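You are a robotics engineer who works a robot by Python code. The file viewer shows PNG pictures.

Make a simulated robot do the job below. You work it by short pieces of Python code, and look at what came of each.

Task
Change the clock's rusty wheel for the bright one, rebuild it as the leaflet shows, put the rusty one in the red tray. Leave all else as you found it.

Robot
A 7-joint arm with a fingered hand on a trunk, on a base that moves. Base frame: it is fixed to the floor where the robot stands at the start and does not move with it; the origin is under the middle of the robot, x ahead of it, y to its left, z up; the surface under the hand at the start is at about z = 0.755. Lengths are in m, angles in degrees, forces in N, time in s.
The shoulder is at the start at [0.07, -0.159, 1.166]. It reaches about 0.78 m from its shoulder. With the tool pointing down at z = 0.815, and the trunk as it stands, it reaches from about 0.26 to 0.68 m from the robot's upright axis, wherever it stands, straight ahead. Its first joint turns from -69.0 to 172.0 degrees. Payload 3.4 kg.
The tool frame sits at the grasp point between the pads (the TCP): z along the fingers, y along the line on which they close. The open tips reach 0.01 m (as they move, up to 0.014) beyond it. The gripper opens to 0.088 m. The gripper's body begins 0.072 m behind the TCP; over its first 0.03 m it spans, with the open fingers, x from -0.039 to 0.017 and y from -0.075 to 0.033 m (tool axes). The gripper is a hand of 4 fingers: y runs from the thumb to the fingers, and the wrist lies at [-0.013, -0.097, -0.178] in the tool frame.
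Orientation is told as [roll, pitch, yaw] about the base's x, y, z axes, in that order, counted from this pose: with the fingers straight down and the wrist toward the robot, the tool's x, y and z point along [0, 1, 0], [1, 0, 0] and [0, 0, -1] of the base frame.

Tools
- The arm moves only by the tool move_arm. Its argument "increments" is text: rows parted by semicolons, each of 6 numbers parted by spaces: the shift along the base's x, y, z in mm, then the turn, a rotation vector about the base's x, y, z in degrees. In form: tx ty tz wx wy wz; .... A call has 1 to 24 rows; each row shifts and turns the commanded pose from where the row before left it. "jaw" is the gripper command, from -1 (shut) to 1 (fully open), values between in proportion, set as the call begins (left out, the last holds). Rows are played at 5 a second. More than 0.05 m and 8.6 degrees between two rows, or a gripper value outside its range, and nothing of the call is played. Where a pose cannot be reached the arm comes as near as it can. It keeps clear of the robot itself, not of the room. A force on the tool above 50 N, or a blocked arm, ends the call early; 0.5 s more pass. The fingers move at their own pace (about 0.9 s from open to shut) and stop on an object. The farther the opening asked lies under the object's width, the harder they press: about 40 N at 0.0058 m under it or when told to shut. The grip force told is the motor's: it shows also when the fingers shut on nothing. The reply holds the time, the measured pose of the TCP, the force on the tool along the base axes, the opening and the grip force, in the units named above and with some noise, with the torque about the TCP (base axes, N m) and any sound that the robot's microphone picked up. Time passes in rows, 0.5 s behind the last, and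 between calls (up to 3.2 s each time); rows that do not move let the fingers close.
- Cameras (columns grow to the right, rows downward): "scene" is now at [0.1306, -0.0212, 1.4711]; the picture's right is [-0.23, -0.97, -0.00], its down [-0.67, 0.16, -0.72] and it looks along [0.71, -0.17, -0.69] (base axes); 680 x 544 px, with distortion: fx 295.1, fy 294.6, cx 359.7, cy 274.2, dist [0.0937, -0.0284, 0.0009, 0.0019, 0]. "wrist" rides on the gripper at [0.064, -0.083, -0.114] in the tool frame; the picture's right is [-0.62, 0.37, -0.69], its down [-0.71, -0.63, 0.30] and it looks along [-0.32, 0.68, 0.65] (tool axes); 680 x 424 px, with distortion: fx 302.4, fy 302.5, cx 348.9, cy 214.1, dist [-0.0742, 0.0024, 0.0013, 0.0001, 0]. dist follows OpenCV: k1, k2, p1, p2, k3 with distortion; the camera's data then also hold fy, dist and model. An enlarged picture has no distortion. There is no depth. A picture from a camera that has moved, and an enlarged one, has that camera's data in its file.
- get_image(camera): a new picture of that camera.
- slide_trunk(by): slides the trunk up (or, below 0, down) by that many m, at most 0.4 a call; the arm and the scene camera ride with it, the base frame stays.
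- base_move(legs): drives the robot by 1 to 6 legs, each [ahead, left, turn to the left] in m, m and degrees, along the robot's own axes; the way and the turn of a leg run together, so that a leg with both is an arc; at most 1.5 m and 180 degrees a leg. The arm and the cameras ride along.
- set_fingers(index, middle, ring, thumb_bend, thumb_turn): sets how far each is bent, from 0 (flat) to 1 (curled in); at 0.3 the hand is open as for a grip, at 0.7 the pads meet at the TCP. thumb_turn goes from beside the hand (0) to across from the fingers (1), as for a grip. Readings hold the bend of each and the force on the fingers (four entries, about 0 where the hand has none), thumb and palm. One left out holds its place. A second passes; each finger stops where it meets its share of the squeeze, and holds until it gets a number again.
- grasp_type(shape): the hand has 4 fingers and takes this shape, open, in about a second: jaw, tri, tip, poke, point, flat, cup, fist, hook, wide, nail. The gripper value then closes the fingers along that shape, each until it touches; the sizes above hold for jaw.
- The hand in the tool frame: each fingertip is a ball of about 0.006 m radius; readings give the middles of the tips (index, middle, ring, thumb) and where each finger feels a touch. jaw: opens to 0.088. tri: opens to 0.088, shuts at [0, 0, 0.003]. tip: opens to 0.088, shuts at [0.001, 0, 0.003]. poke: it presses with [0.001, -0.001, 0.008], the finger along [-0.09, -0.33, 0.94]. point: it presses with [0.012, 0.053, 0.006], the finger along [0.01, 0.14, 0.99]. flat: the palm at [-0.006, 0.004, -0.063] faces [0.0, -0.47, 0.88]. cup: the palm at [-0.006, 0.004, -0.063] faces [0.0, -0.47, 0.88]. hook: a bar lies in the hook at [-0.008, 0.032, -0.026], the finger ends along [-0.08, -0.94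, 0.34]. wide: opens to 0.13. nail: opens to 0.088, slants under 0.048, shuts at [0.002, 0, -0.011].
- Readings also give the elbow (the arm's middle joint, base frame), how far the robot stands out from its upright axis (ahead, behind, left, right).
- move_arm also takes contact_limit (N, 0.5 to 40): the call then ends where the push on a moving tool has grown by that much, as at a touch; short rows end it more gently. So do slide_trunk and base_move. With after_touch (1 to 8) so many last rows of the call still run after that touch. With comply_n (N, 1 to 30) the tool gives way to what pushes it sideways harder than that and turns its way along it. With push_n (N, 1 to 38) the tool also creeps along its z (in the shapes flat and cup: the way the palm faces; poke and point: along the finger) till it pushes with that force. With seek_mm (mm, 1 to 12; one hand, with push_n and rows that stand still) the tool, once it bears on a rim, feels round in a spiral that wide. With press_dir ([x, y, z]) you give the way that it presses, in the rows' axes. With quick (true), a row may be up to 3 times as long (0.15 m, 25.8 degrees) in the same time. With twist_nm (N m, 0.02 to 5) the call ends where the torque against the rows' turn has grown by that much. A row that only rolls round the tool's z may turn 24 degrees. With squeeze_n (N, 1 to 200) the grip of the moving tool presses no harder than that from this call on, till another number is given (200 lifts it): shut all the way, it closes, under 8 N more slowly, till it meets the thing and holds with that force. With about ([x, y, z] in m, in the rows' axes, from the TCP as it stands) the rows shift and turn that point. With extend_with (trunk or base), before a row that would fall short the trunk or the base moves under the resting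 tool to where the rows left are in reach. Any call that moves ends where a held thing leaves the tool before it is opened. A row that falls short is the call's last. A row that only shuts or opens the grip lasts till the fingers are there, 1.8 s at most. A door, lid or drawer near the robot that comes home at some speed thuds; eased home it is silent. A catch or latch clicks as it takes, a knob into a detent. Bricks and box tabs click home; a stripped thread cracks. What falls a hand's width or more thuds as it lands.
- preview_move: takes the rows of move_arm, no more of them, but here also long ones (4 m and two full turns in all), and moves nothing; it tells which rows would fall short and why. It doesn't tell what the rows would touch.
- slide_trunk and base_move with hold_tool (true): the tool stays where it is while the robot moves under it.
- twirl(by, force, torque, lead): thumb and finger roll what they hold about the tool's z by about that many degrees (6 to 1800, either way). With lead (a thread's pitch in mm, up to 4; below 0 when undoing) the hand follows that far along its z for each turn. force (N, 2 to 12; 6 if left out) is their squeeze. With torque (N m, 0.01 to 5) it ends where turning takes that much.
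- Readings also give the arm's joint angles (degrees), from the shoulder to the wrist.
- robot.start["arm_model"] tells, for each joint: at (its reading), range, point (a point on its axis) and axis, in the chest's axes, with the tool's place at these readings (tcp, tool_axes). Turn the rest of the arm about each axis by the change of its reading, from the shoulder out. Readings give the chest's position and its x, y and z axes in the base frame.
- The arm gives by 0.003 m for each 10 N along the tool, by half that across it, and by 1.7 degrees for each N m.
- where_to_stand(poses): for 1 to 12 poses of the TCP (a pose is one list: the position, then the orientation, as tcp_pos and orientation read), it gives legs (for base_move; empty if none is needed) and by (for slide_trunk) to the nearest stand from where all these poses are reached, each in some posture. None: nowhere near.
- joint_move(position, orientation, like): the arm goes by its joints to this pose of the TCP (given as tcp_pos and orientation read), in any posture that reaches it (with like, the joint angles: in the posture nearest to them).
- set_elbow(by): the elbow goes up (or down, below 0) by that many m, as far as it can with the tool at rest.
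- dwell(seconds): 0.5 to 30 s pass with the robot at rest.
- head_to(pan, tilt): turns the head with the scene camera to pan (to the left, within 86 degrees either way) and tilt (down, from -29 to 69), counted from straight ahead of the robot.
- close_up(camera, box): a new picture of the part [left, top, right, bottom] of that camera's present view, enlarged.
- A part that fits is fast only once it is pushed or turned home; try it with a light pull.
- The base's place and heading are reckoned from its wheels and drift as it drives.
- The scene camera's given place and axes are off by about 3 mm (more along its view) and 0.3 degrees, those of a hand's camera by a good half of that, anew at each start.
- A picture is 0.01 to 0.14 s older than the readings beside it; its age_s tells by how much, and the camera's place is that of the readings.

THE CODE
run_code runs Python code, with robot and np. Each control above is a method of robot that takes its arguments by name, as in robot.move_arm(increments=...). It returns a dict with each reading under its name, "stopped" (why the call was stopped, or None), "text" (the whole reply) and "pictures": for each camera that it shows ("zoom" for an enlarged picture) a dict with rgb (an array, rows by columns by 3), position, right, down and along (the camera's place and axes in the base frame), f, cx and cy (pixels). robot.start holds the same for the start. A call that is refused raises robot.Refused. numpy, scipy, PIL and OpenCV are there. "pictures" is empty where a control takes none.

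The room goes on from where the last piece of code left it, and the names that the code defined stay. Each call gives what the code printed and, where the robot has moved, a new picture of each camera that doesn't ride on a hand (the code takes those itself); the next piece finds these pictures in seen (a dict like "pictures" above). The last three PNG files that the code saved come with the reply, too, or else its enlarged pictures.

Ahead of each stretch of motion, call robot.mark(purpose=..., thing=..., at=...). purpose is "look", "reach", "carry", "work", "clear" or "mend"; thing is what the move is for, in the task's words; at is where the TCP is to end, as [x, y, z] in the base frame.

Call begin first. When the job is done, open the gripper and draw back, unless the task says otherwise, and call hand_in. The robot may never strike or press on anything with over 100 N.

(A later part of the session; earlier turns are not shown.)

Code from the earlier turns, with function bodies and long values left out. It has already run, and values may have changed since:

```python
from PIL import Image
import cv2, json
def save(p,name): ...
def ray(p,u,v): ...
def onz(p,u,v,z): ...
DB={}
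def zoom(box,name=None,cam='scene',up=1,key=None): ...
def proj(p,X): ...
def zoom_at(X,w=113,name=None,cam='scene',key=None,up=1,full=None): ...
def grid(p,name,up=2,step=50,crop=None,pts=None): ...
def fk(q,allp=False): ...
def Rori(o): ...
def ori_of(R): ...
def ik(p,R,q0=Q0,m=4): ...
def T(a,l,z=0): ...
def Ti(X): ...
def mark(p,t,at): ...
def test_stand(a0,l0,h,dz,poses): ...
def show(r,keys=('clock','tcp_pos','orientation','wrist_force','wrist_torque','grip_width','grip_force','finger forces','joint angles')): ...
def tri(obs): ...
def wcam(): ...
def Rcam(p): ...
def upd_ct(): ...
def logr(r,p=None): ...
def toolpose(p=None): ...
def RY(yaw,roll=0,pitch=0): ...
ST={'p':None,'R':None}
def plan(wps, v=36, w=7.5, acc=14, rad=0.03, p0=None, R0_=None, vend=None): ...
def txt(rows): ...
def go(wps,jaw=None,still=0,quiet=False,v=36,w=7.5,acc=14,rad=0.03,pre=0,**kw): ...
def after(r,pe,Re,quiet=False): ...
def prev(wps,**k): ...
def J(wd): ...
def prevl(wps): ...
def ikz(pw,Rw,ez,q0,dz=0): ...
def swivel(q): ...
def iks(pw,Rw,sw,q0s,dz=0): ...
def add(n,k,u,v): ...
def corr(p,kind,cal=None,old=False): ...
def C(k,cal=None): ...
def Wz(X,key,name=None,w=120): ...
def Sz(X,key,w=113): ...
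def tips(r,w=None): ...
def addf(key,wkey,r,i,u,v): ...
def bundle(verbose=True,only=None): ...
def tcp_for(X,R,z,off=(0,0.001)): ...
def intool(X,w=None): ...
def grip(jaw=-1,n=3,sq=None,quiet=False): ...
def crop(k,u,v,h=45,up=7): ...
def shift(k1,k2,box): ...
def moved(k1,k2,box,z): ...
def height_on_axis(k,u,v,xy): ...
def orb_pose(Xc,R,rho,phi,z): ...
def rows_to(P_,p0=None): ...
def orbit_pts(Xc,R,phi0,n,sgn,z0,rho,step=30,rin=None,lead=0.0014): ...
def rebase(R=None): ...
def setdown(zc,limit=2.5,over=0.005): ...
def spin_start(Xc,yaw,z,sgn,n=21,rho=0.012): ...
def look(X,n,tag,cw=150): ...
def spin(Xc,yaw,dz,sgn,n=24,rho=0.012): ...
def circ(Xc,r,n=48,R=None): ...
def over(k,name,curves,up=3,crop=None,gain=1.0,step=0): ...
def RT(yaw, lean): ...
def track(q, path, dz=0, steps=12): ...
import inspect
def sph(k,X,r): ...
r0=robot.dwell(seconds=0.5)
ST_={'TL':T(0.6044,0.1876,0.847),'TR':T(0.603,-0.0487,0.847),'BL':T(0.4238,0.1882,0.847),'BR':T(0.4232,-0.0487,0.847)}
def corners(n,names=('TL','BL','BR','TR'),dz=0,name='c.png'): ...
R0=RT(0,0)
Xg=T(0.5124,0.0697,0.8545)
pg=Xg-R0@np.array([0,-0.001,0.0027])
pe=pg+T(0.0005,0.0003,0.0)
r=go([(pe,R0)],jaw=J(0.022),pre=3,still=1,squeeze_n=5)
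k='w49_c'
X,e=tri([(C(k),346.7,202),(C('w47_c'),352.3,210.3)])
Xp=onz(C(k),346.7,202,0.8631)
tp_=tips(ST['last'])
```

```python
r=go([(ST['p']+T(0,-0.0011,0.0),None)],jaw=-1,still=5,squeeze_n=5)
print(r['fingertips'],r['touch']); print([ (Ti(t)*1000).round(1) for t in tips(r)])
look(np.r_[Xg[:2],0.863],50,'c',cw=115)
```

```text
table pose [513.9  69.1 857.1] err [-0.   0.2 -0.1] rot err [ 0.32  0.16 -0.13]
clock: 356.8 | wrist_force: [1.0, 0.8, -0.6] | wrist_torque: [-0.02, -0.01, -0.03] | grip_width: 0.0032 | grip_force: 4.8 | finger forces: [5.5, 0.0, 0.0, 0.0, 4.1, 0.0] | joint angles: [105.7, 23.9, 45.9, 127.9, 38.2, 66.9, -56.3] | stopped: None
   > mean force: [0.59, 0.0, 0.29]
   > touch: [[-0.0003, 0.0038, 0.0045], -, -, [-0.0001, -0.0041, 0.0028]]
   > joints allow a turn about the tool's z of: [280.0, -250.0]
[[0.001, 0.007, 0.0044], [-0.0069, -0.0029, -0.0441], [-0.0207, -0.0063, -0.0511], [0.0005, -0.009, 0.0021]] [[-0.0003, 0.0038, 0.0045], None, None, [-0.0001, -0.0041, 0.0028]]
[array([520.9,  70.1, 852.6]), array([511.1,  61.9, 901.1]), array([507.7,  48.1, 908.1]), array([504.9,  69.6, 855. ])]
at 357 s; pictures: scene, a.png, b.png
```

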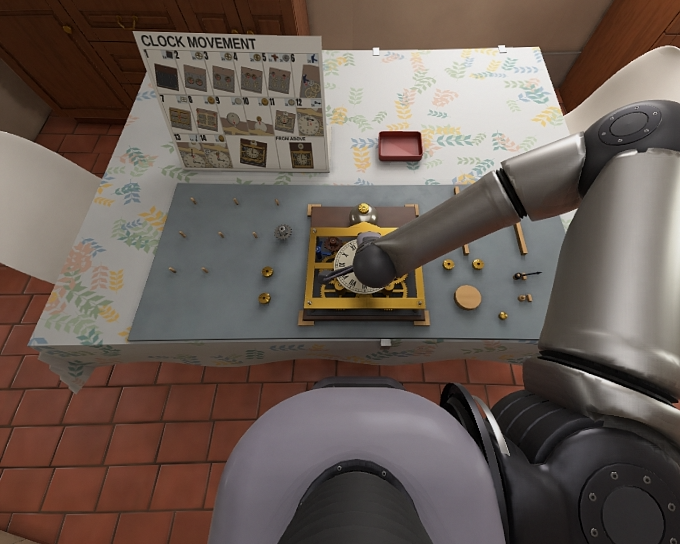

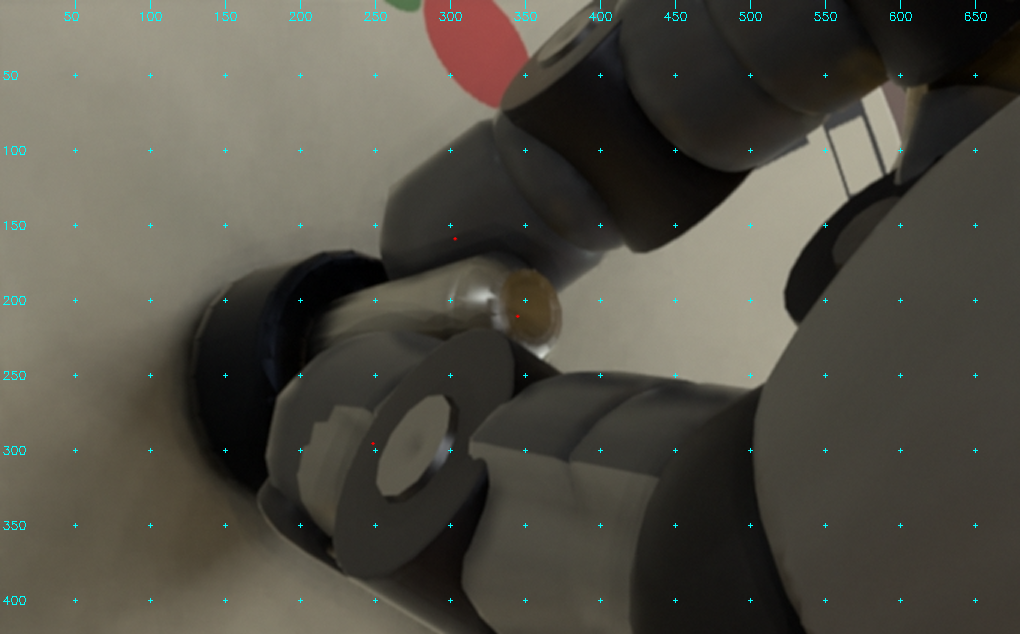

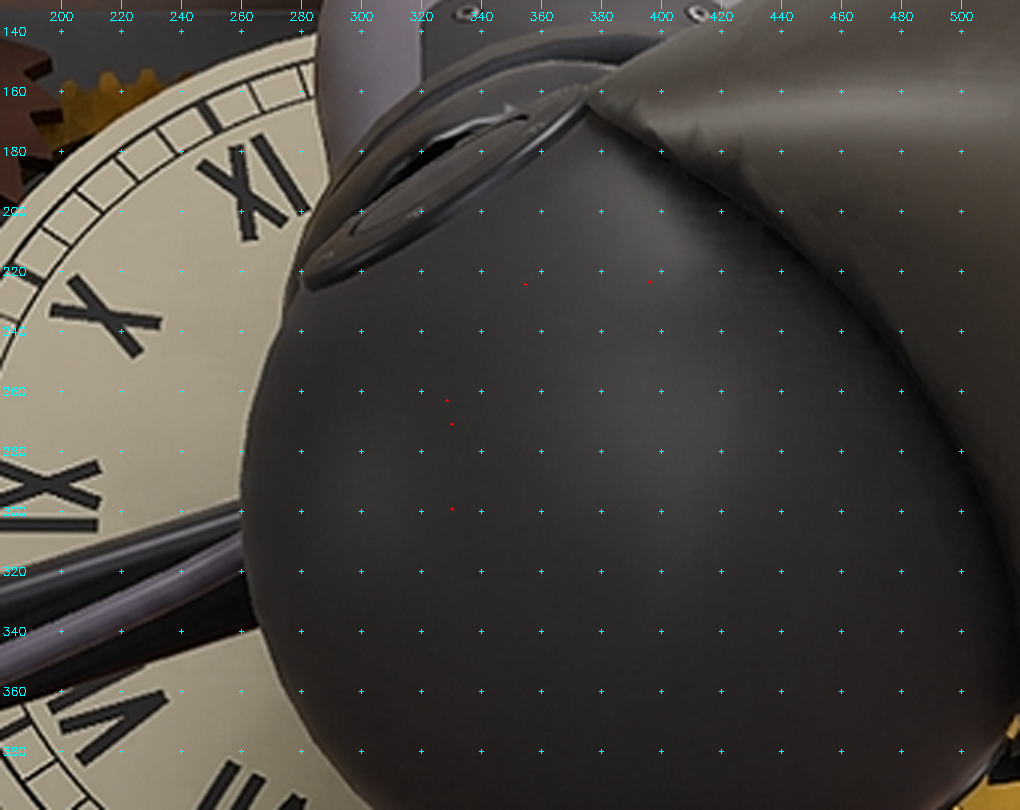

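```python
corners(50)
mark('carry','frame with dial',T(0.680,-0.262,0.808))
r=go([(ST['p']+[0,0,0.005],None)],v=1.5,acc=1.5,still=4)
print(r['fingertips'],r['touch']); print([ (Ti(t)*1000).round(1) for t in tips(r)])
look(np.r_[Xg[:2],0.868],51,'c',cw=115)
corners(51,name='b.png')
```

```text
table pose [513.3  68.3 860.9] err [-0.6 -0.6 -1.3] rot err [ 0.23  0.27 -0.23]
clock: 358.8 | wrist_force: [0.3, -0.3, -4.0] | wrist_torque: [-0.04, 0.03, -0.01] | grip_width: 0.0027 | grip_force: 4.9 | finger forces: [4.6, 0.0, 0.0, 0.0, 4.0, 0.1] | joint angles: [106.4, 24.1, 46.1, 128.4, 38.9, 66.8, -56.6] | stopped: None
   > mean force: [0.74, -0.05, -3.67]
   > touch: [[-0.0005, 0.0039, 0.0042], -, -, [0.0005, -0.0043, 0.0014]]
   > joints allow a turn about the tool's z of: [280.0, -250.0]
[[0.0011, 0.0078, 0.0045], [-0.007, -0.0023, -0.0474], [-0.0207, -0.0055, -0.0529], [0.0005, -0.009, 0.0021]] [[-0.0005, 0.0039, 0.0042], None, None, [0.0005, -0.0043, 0.0014]]
[array([521.1,  69.4, 856.3]), array([511.3,  61.2, 908.2]), array([508. ,  47.5, 913.7]), array([504.3,  68.9, 858.8])]
at 359 s; pictures: scene, c.png, a.png, b.png
```

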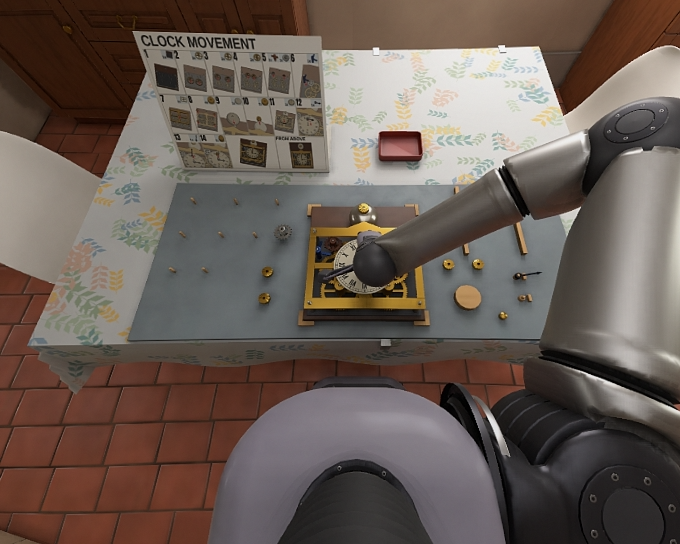

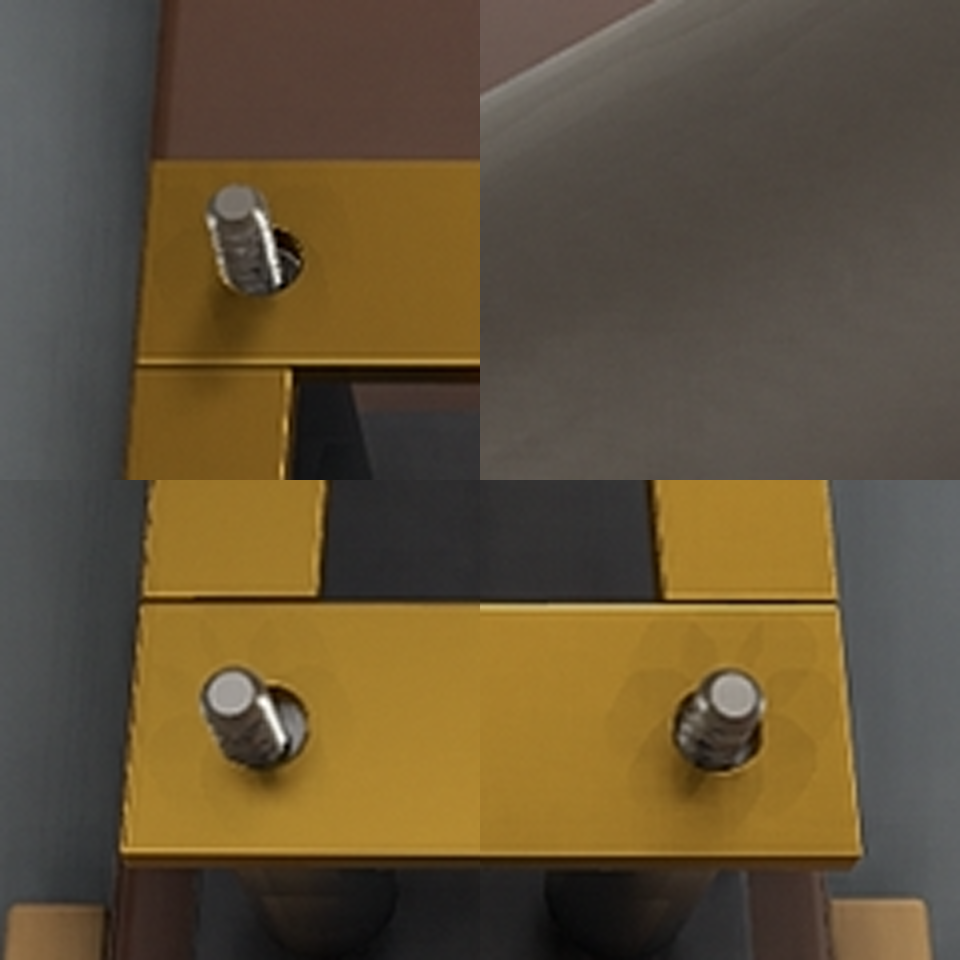

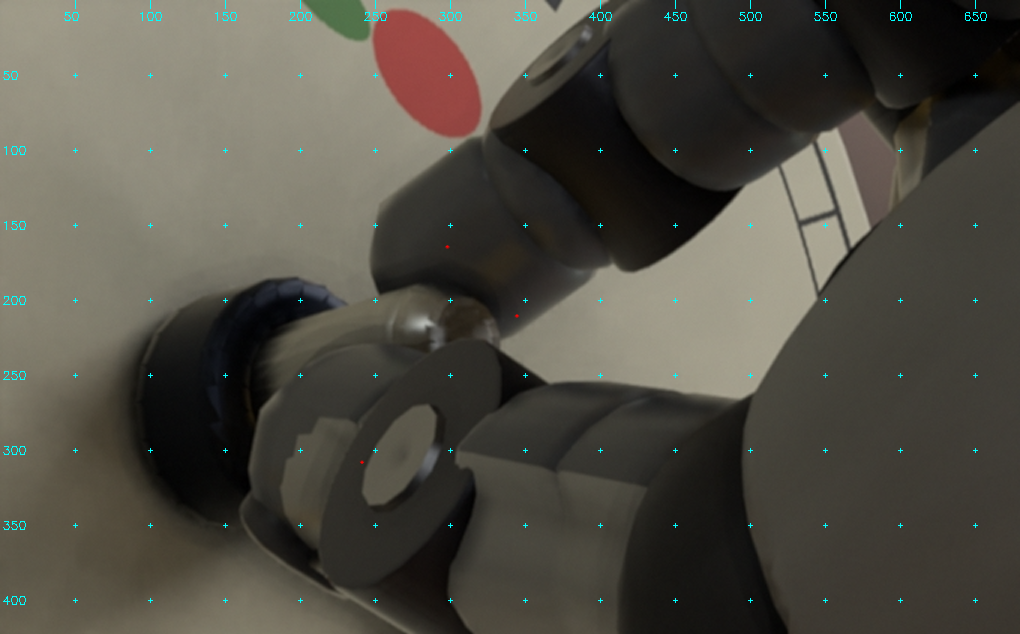

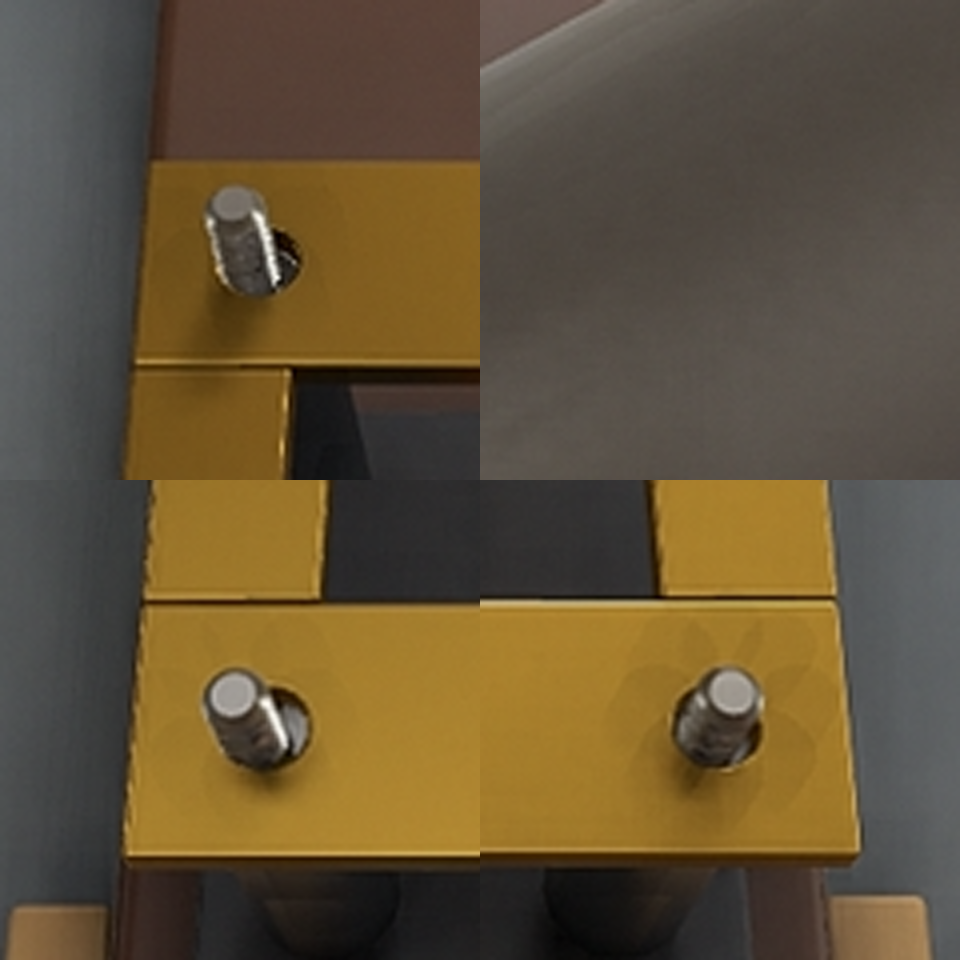

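```python
mark('mend','frame with dial, by its centre post',ST['p']+T(0,0,-0.007))
r=go([(ST['p']+T(0,-0.0002,-0.0068),None)],v=3,acc=3,still=0)
print(r['fingertips'],r['touch']); print([ (Ti(t)*1000).round(1) for t in tips(r)])
DB['w52']=ST['w']; Wz(np.r_[Xg[:2],0.860],'w52_c',w=115); grid(DB['w52_c'],'a.png',up=1.5)
```

```text
table pose [513.8  70.1 857.8] err [-0.1  1.4  2.4] rot err [ 0.37  0.02 -0.19]
clock: 360.1 | wrist_force: [1.5, 0.5, 4.3] | wrist_torque: [-0.02, -0.02, 0.03] | grip_width: 0.0027 | grip_force: 4.8 | finger forces: [6.2, 0.0, 0.0, 0.0, 4.9, 0.0] | joint angles: [105.9, 23.9, 45.7, 128.0, 38.0, 66.7, -56.1] | stopped: None
   > touch: [[-0.0002, 0.0045, 0.0039], -, -, [-0.0001, -0.0043, 0.0014]]
   > joints allow a turn about the tool's z of: [280.0, -250.0]
[[0.0014, 0.0067, 0.0045], [-0.007, -0.0023, -0.0474], [-0.0209, -0.0033, -0.0523], [0.0005, -0.009, 0.0021]] [[-0.0002, 0.0045, 0.0039], None, None, [-0.0001, -0.0043, 0.0014]]
[array([520.5,  71.5, 853.3]), array([511.5,  62.8, 905.1]), array([510.5,  48.9, 909.9]), array([504.8,  70.6, 855.7])]
at 360 s; pictures: scene, a.png
```

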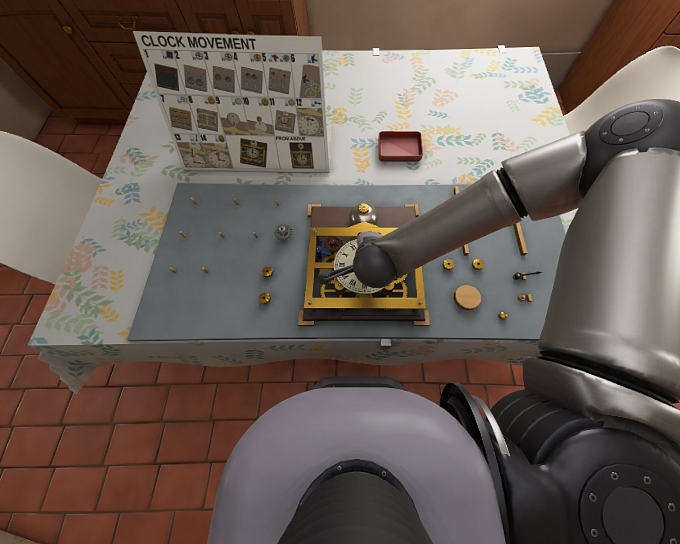

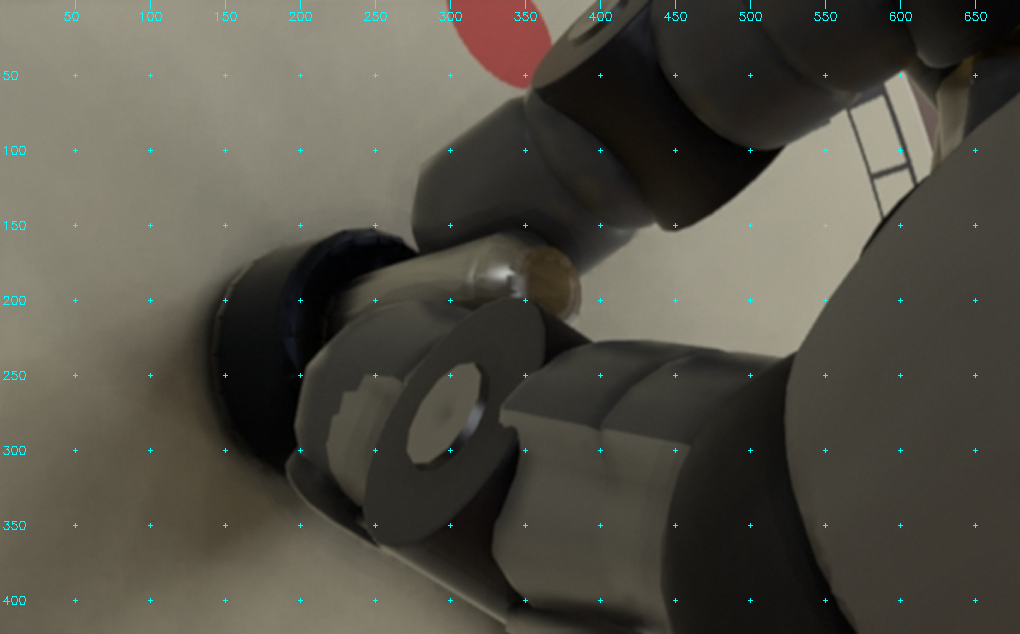

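```python
r=go([(ST['p']+T(0,0,0.0020),None)],v=3,acc=3,still=0)
print(r['fingertips'],r['touch'])
mark('carry','frame with dial',T(0.680,-0.262,0.808))
r=go([(ST['p']+[0,0,0.0055],None)],v=1.5,acc=1.5,pre=1,still=4,jaw=-1,squeeze_n=9)
print(r['fingertips'],r['touch']); print([ (Ti(t)*1000).round(1) for t in tips(r)])
DB['w53']=ST['w']; Wz(np.r_[Xg[:2],0.863],'w53_c',w=115); grid(DB['w53_c'],'a.png',up=1.5)
corners(53,name='b.png')
```

```text
table pose [514.1  69.9 857.6] err [0.2 1.2 0.2] rot err [ 0.36  0.08 -0.2 ]
clock: 360.6 | wrist_force: [0.9, 1.1, 3.6] | wrist_torque: [0.02, -0.03, 0.0] | grip_width: 0.0017 | grip_force: 5.4 | finger forces: [5.8, 0.0, 0.0, 0.0, 4.7, 0.1] | joint angles: [105.9, 23.9, 45.7, 127.9, 38.1, 66.7, -56.2] | stopped: None
   > touch: [[0.0005, 0.0045, 0.0042], -, -, [-0.0002, -0.0038, 0.0031]]
   > joints allow a turn about the tool's z of: [280.0, -250.0]
[[0.0014, 0.0067, 0.0045], [-0.007, -0.0023, -0.0474], [-0.0213, -0.0039, -0.054], [0.0006, -0.0086, 0.0029]] [[0.0005, 0.0045, 0.0042], None, None, [-0.0002, -0.0038, 0.0031]]
table pose [514.7  68.7 861.6] err [ 0.8  0.  -1.3] rot err [ 0.3   0.29 -0.17]
clock: 362.7 | wrist_force: [0.9, 0.7, -6.6] | wrist_torque: [0.04, -0.01, 0.0] | grip_width: 0.0022 | grip_force: 9.3 | finger forces: [7.7, 0.1, 0.1, 0.1, 7.6, 0.0] | joint angles: [106.5, 24.0, 45.9, 128.4, 38.9, 66.7, -56.4] | stopped: None
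   > mean force: [0.39, 0.63, -6.84]
   > touch: [[-0.0004, 0.0035, 0.0041], -, -, [0.0006, -0.0037, 0.0013]]
   > joints allow a turn about the tool's z of: [280.0, -250.0]
[[0.0014, 0.0067, 0.0045], [-0.0072, -0.0016, -0.0493], [-0.0212, -0.0037, -0.0549], [-0.0005, -0.0076, 0.0022]] [[-0.0004, 0.0035, 0.0041], None, None, [0.0006, -0.0037, 0.0013]]
[array([521.4,  70.1, 857.1]), array([513.4,  61.3, 910.9]), array([511.3,  47.3, 916.5]), array([507.1,  68.3, 859.5])]
at 363 s; pictures: scene, a.png, b.png
```

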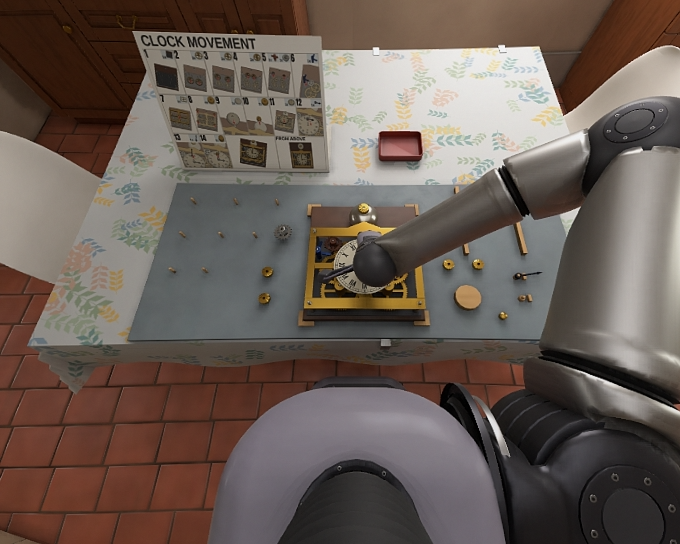

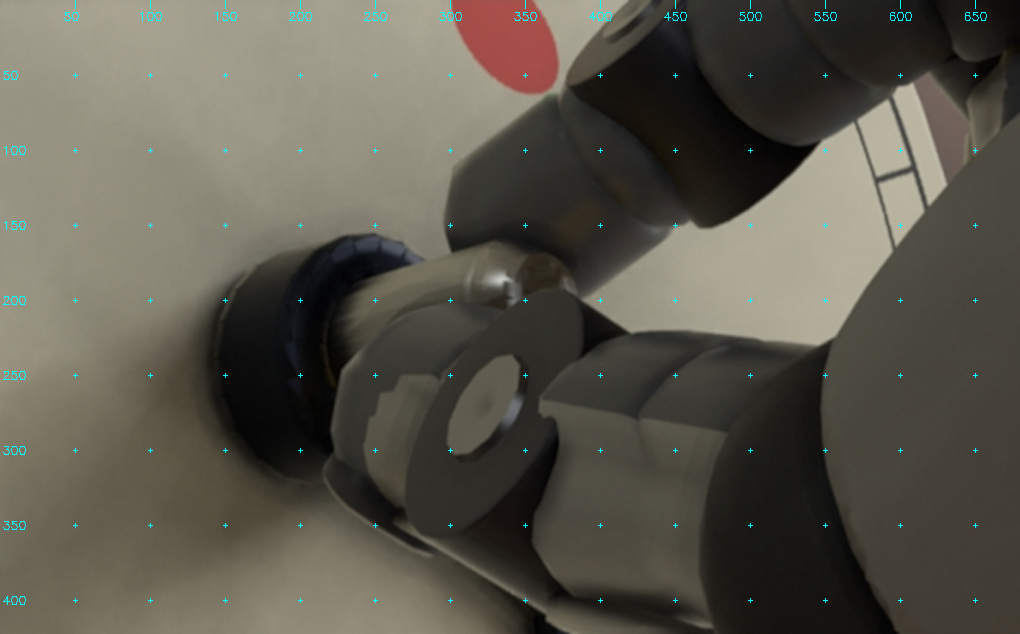

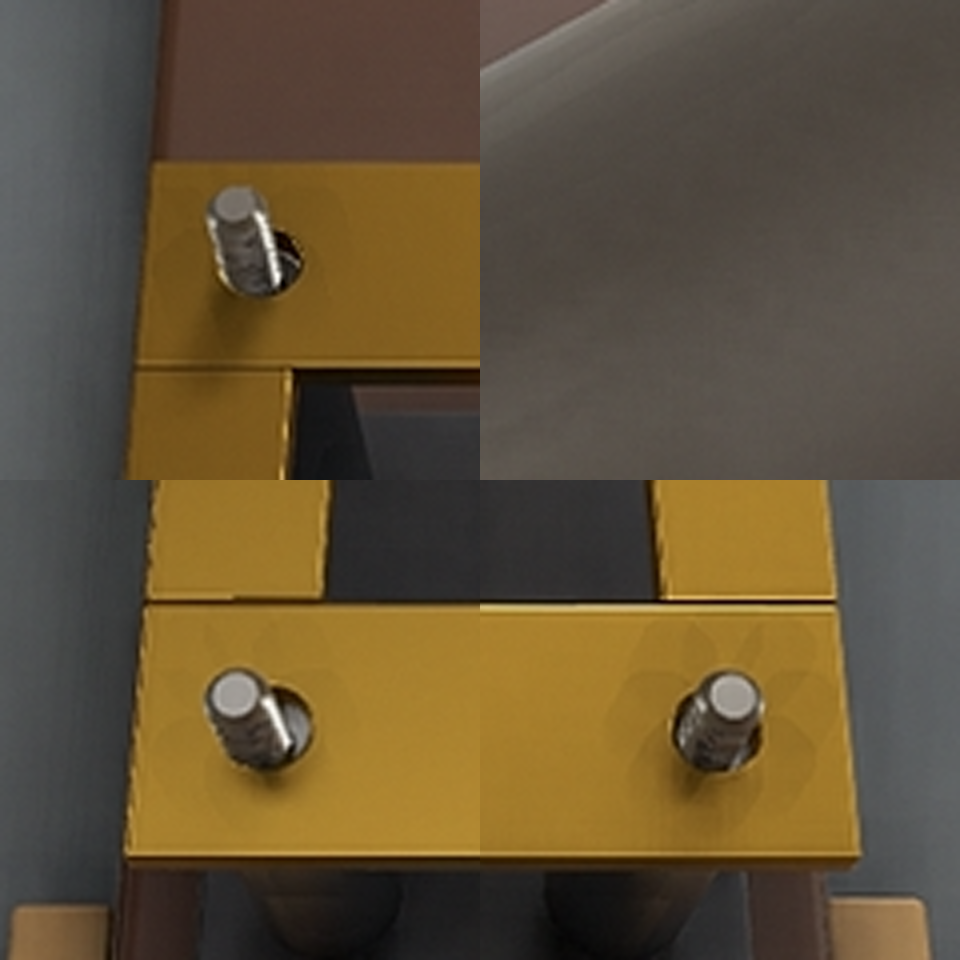

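```python
grid(DB['w46'],'a.png',up=2); grid(DB['s46_c'],'b.png',up=2); grid(DB['w47'],'c.png',up=2)
print(robot.start['text'][:1500] if 'text' in robot.start else robot.start.keys())
```

```text
clock: 0.0
tcp_pos: [0.3229, -0.3917, 0.9442]
orientation: [-0.1, -0.1, 0.1]
wrist_force: [-0.2, 0.1, 0.9]
wrist_torque: [-0.01, 0.0, 0.03]
grip_width: 0.0878
grip_force: 0.0
shape: jaw
bend: [0.3, 0.3, 0.3, 0.3, 0.97]
finger forces: [0.0, 0.0, 0.1, 0.0, 0.0, 0.0]
fingertips: [[0.0044, 0.0492, 0.0018], [-0.0091, 0.0503, 0.0035], [-0.0233, 0.0497, 0.0004], [-0.0001, -0.0503, 0.0009]]
joint angles: [150.7, 18.2, -54.5, 130.2, -79.9, 43.1, 34.5]
elbow: [0.2087, -0.2662, 1.3831]
trunk travel left (down, up): [-0.789, 0.051]
robot x, y, heading: [0.0018, -0.0005, -0.0]
stands out: [0.387, 0.225, 0.227, 0.456]
chest position: [-0.0002, -0.0016, 1.1661]
chest axes: [[1.0, 0.0, -0.0002], [0.0, 1.0, 0.0015], [0.0002, -0.0015, 1.0]]
head pan, tilt: [-13.3, 43.5]
at 363 s; pictures: a.png, b.png, c.png
```

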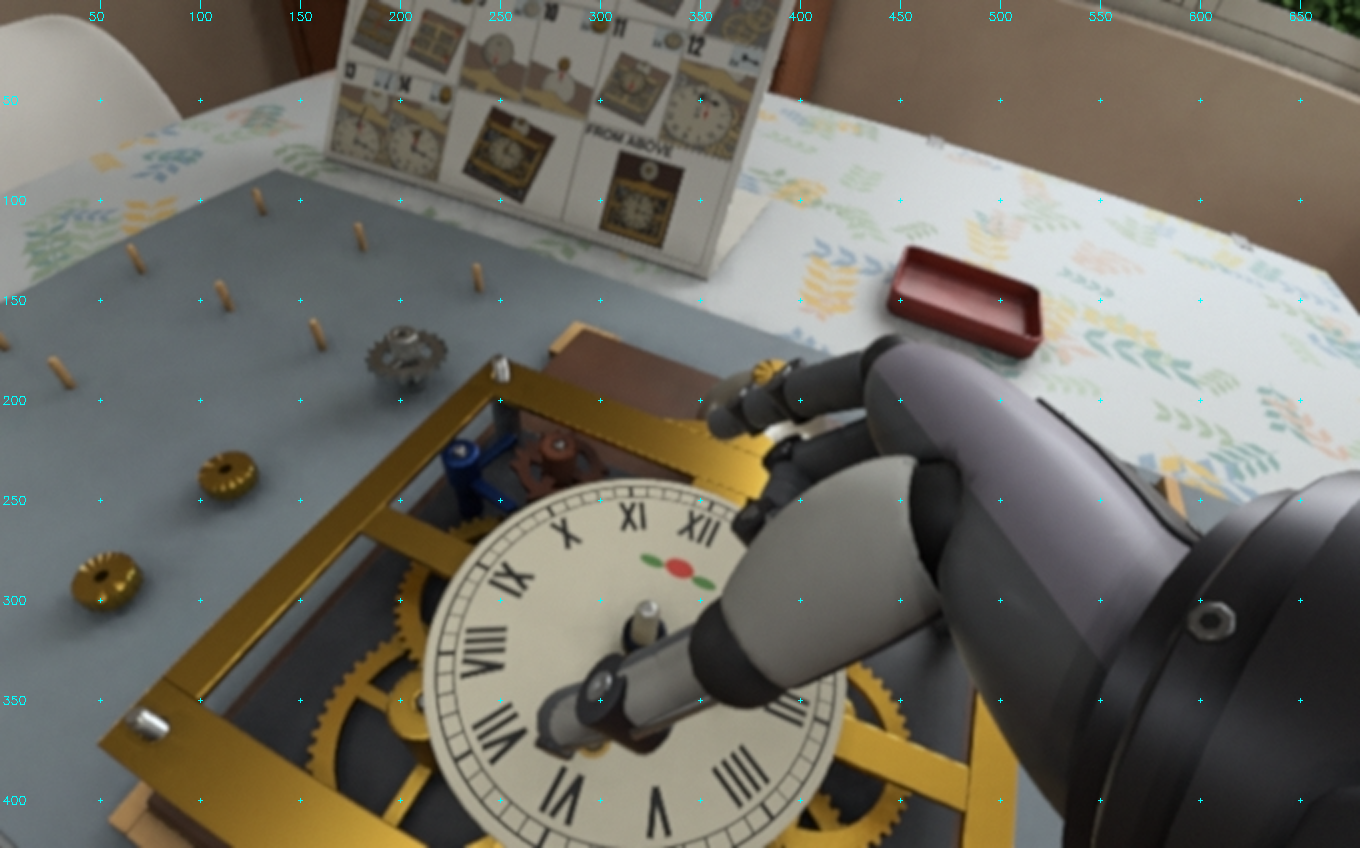

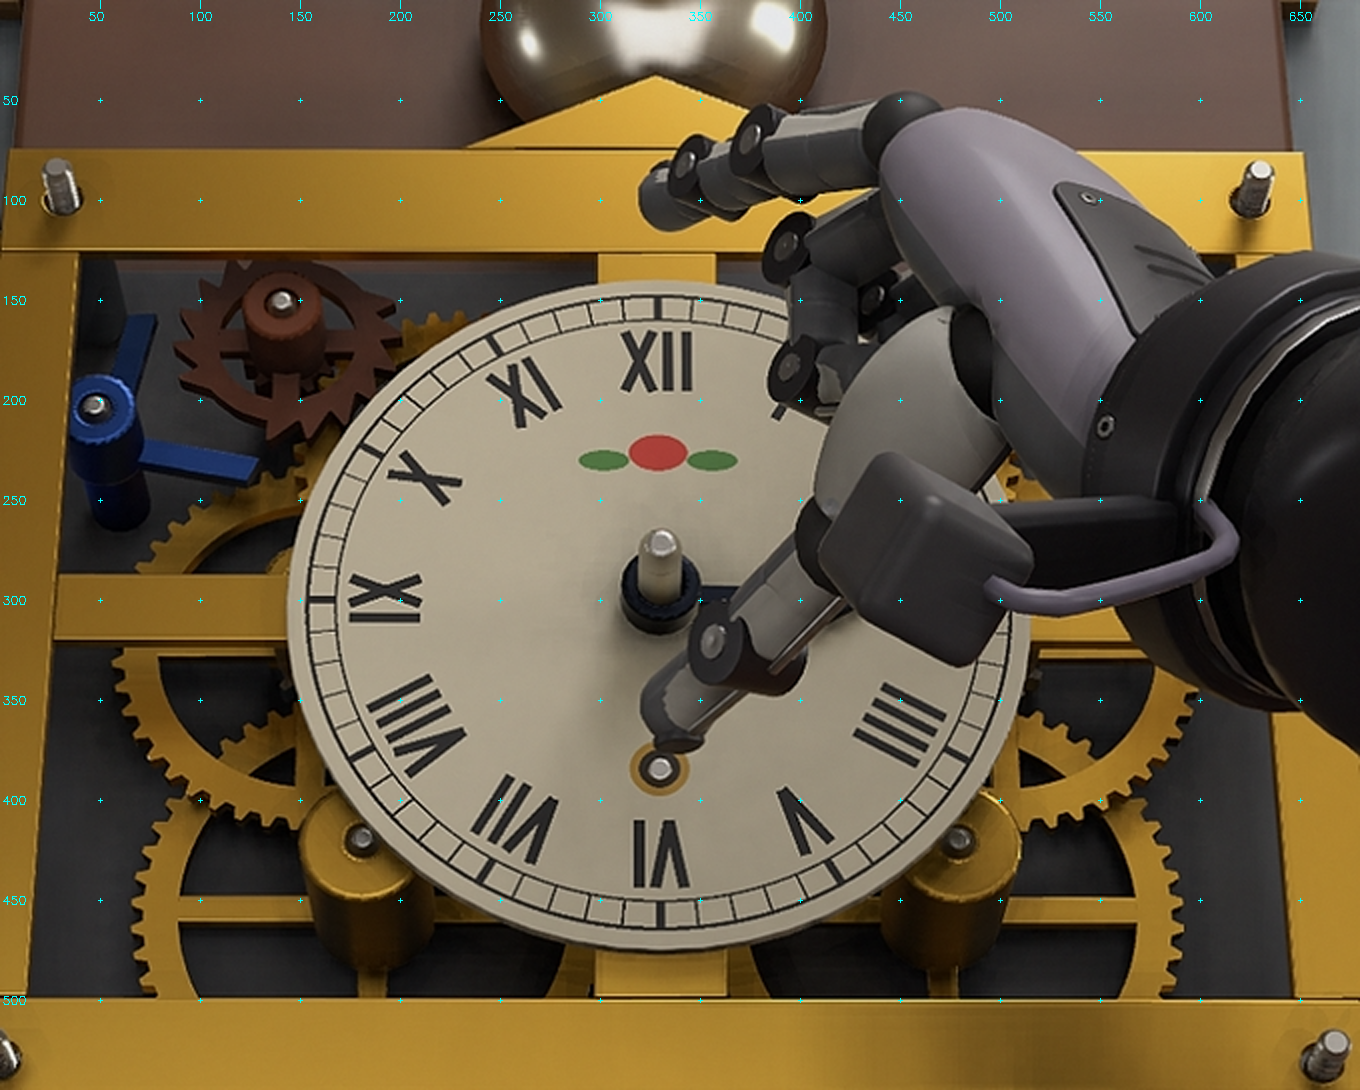

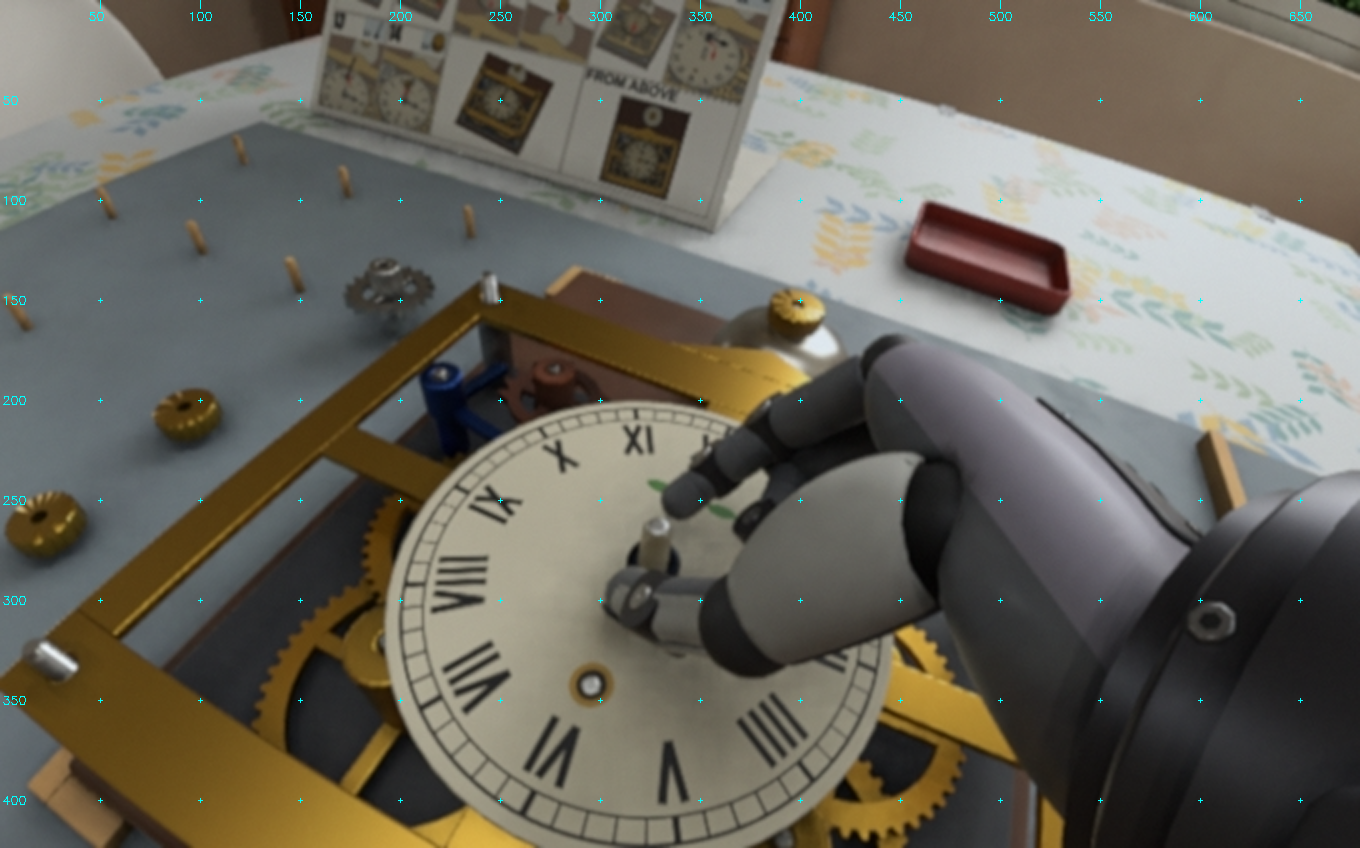

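```python
def onx(k,u,v,x,w):
    o,d=ray(C(k),u,v); tp,Rt=toolpose(DB[w]); o=Rt.T@(o-tp); d=Rt.T@d; return ((o+d*(x-o[0])/d[0])*1000).round(1)
print('open: index DIP,PIP,MCP; thumb IP')
for nm,uv,xs in (('DIP',(342,82),(0.008,0.010)),('PIP',(376,70),(0.010,0.013)),('MCP',(453,65),(0.006,0.010)),('thIP',(356.5,320),(0.008,0.010)),('midPIP',(393,122),(0.001,)),('midDIP',(396,186),(0.0005,))):
    print(nm,[onx('s46_c',*uv,x,'w46') for x in xs])
X,e=tri([(C('w46_c'),257,342),(C('s46_c'),356.5,320)]); print('thumb cap',intool(X,DB['w46']),e)
print('w46 thumb',[onx('w46_c',257,342,x,'w46') for x in (0.008,0.010)])
print('near shut')
for nm,uv,xs in (('DIP',(337.5,203),(0.008,0.010)),('PIP',(368,165),(0.010,0.013)),('thIP',(349,320),(0.008,0.010))):
    print(nm,[onx('s47_c',*uv,x,'w47') for x in xs])
print('w47 thumb',[onx('w47_c',312,402,x,'w47') for x in (0.008,0.010)])
print('w48 DIP',[onx('w48_c',383,81,x,'w48') for x in (0.010,0.012)], 'w50', [onx('w50_c',376,28,x,'w50') for x in (0.008,0.010)],[onx('w50_c',276,297,x,'w50') for x in (0.008,0.010)])
grid(DB['W0'],'a.png',up=3,crop=(230,130,560,424))
grid(DB['S0'],'b.png',up=2)
```

```text
open: index DIP,PIP,MCP; thumb IP
DIP [array([  8. ,  47.4, -13.2]), array([ 10. ,  45.4, -15.5])]
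PIP [array([ 10. ,  41.5, -32.8]), array([ 13. ,  38.6, -36. ])]
MCP [array([  6. ,  28.7, -65.1]), array([ 10. ,  25. , -68.9])]
thIP [array([  8. , -46. , -18.4]), array([ 10. , -47.5, -20.7])]
midPIP [array([  1. ,  25.5, -30.9])]
midDIP [array([  0.5,   0.9, -30.9])]
thumb cap [ 11.15 -48.62 -22.16] [np.float64(0.27), np.float64(0.27)]
w46 thumb [array([  8. , -46.9, -17.2]), array([ 10. , -48.2, -20.5])]
near shut
DIP [array([ 8. , 23.3, -9.6]), array([ 10. ,  21.6, -11.8])]
PIP [array([ 10. ,  29.9, -28.6]), array([ 13. ,  27.3, -31.9])]
thIP [array([  8. , -26. , -14.9]), array([ 10. , -27.4, -17.1])]
w47 thumb [array([  8. , -25. , -16.1]), array([ 10. , -27. , -19.5])]
w48 DIP [array([10. , 20.8, -1.6]), array([12. , 17.4, -5.4])] w50 [array([ 8. , 12.8, -8.6]), array([ 10. ,   9.5, -12.2])] [array([  8. , -18.5, -15.1]), array([ 10. , -20.8, -18.5])]
at 363 s; pictures: a.png, b.png
```

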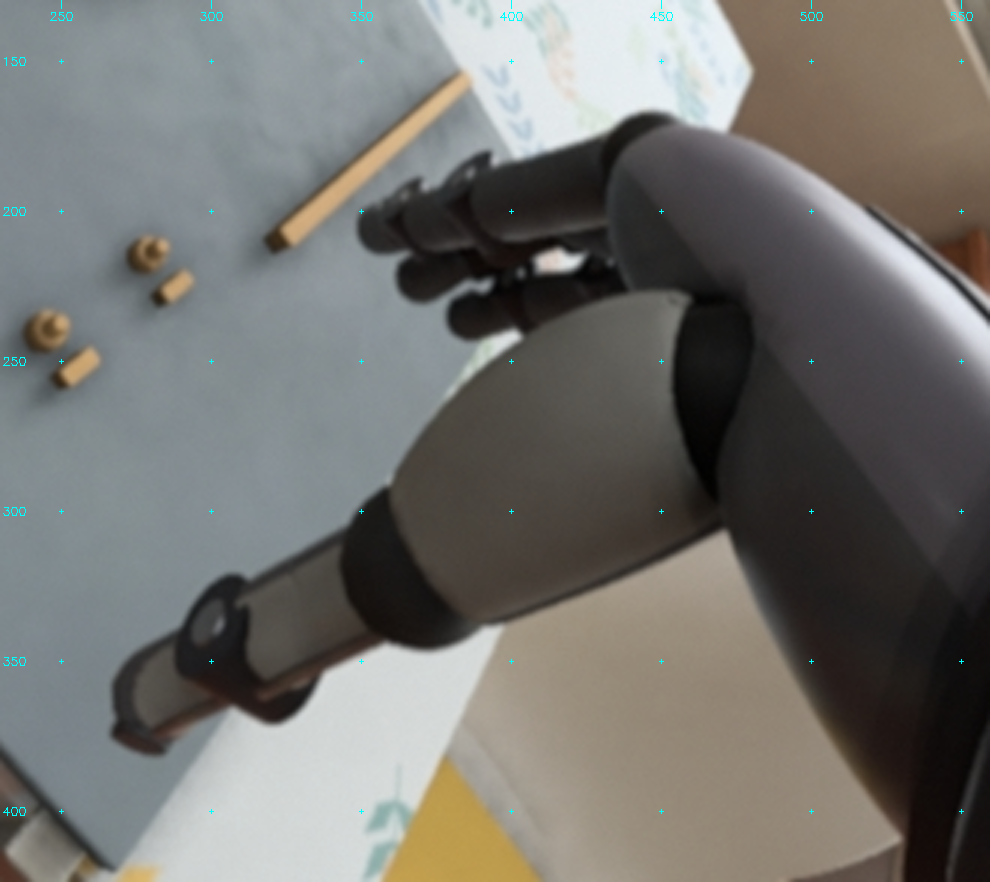

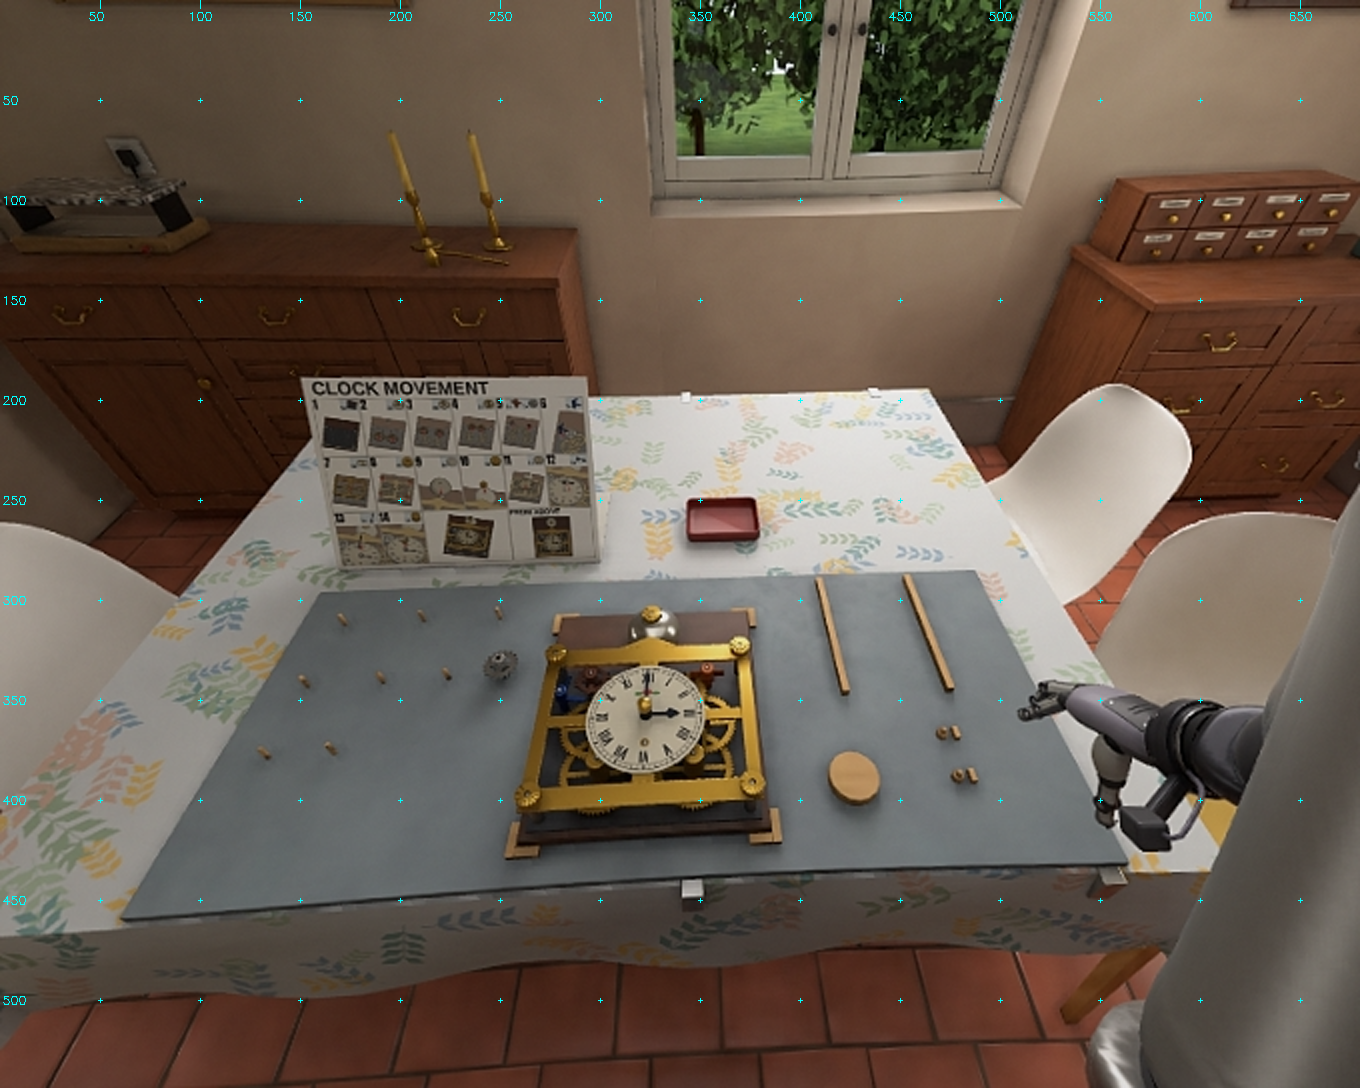

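```python
import linecache
fn=inspect.getsourcefile(go) or go.__code__.co_filename
print(fn)
pre=fn.rstrip('0123456789>').rstrip()
ks=[k for k in linecache.cache if k.startswith(pre[:5])]
print(len(ks))
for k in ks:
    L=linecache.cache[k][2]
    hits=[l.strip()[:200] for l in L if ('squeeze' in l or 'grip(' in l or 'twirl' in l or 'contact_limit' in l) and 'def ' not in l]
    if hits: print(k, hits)
```

```text
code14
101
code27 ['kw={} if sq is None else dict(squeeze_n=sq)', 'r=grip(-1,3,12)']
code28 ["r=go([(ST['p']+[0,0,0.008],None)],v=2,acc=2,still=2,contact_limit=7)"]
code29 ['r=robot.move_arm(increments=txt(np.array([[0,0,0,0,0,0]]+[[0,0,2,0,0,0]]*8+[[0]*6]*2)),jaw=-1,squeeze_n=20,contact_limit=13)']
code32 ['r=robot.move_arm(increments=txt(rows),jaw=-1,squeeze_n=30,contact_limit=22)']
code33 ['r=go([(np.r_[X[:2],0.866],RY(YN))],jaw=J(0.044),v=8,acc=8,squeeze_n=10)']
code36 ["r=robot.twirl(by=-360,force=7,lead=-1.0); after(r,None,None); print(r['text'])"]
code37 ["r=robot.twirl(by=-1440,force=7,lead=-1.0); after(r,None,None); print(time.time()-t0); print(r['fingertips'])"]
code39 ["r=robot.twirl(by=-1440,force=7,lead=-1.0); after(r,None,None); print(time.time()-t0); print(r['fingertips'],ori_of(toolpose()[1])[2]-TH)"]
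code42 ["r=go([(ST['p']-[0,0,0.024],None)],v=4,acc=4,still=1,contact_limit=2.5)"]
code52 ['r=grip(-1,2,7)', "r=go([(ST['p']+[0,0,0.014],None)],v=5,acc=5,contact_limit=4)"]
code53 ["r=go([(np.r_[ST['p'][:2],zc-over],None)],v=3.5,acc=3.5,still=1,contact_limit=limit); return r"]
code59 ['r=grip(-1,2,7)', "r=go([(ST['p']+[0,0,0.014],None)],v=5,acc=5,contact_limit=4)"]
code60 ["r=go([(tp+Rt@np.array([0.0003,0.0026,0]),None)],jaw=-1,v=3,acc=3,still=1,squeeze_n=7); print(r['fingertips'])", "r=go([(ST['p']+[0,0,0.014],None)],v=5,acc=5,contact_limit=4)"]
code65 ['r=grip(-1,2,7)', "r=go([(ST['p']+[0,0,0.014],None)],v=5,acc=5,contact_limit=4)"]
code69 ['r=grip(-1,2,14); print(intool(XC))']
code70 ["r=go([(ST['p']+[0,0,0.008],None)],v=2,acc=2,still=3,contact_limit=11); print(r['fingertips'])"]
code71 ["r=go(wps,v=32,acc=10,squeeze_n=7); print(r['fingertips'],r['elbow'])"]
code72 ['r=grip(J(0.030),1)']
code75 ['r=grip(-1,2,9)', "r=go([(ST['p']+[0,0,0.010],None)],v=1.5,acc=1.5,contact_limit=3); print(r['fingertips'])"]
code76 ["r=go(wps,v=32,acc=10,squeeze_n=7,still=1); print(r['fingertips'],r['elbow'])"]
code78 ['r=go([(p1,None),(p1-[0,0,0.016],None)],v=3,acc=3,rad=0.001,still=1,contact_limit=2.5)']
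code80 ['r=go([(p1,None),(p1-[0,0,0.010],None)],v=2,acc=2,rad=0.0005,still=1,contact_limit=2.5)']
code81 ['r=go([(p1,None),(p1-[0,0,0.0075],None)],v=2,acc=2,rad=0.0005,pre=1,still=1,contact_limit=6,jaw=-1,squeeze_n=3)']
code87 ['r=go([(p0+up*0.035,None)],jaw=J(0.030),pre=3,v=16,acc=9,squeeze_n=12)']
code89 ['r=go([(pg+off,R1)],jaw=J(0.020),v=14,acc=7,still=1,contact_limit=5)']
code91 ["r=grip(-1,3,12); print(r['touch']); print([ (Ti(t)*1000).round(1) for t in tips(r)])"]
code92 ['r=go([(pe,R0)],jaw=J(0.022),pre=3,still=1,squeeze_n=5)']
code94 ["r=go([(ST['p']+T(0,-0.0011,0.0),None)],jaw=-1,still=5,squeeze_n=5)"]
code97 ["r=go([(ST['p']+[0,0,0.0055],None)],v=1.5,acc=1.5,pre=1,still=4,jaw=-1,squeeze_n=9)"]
at 363 s; pictures: none, as the robot has not moved
```

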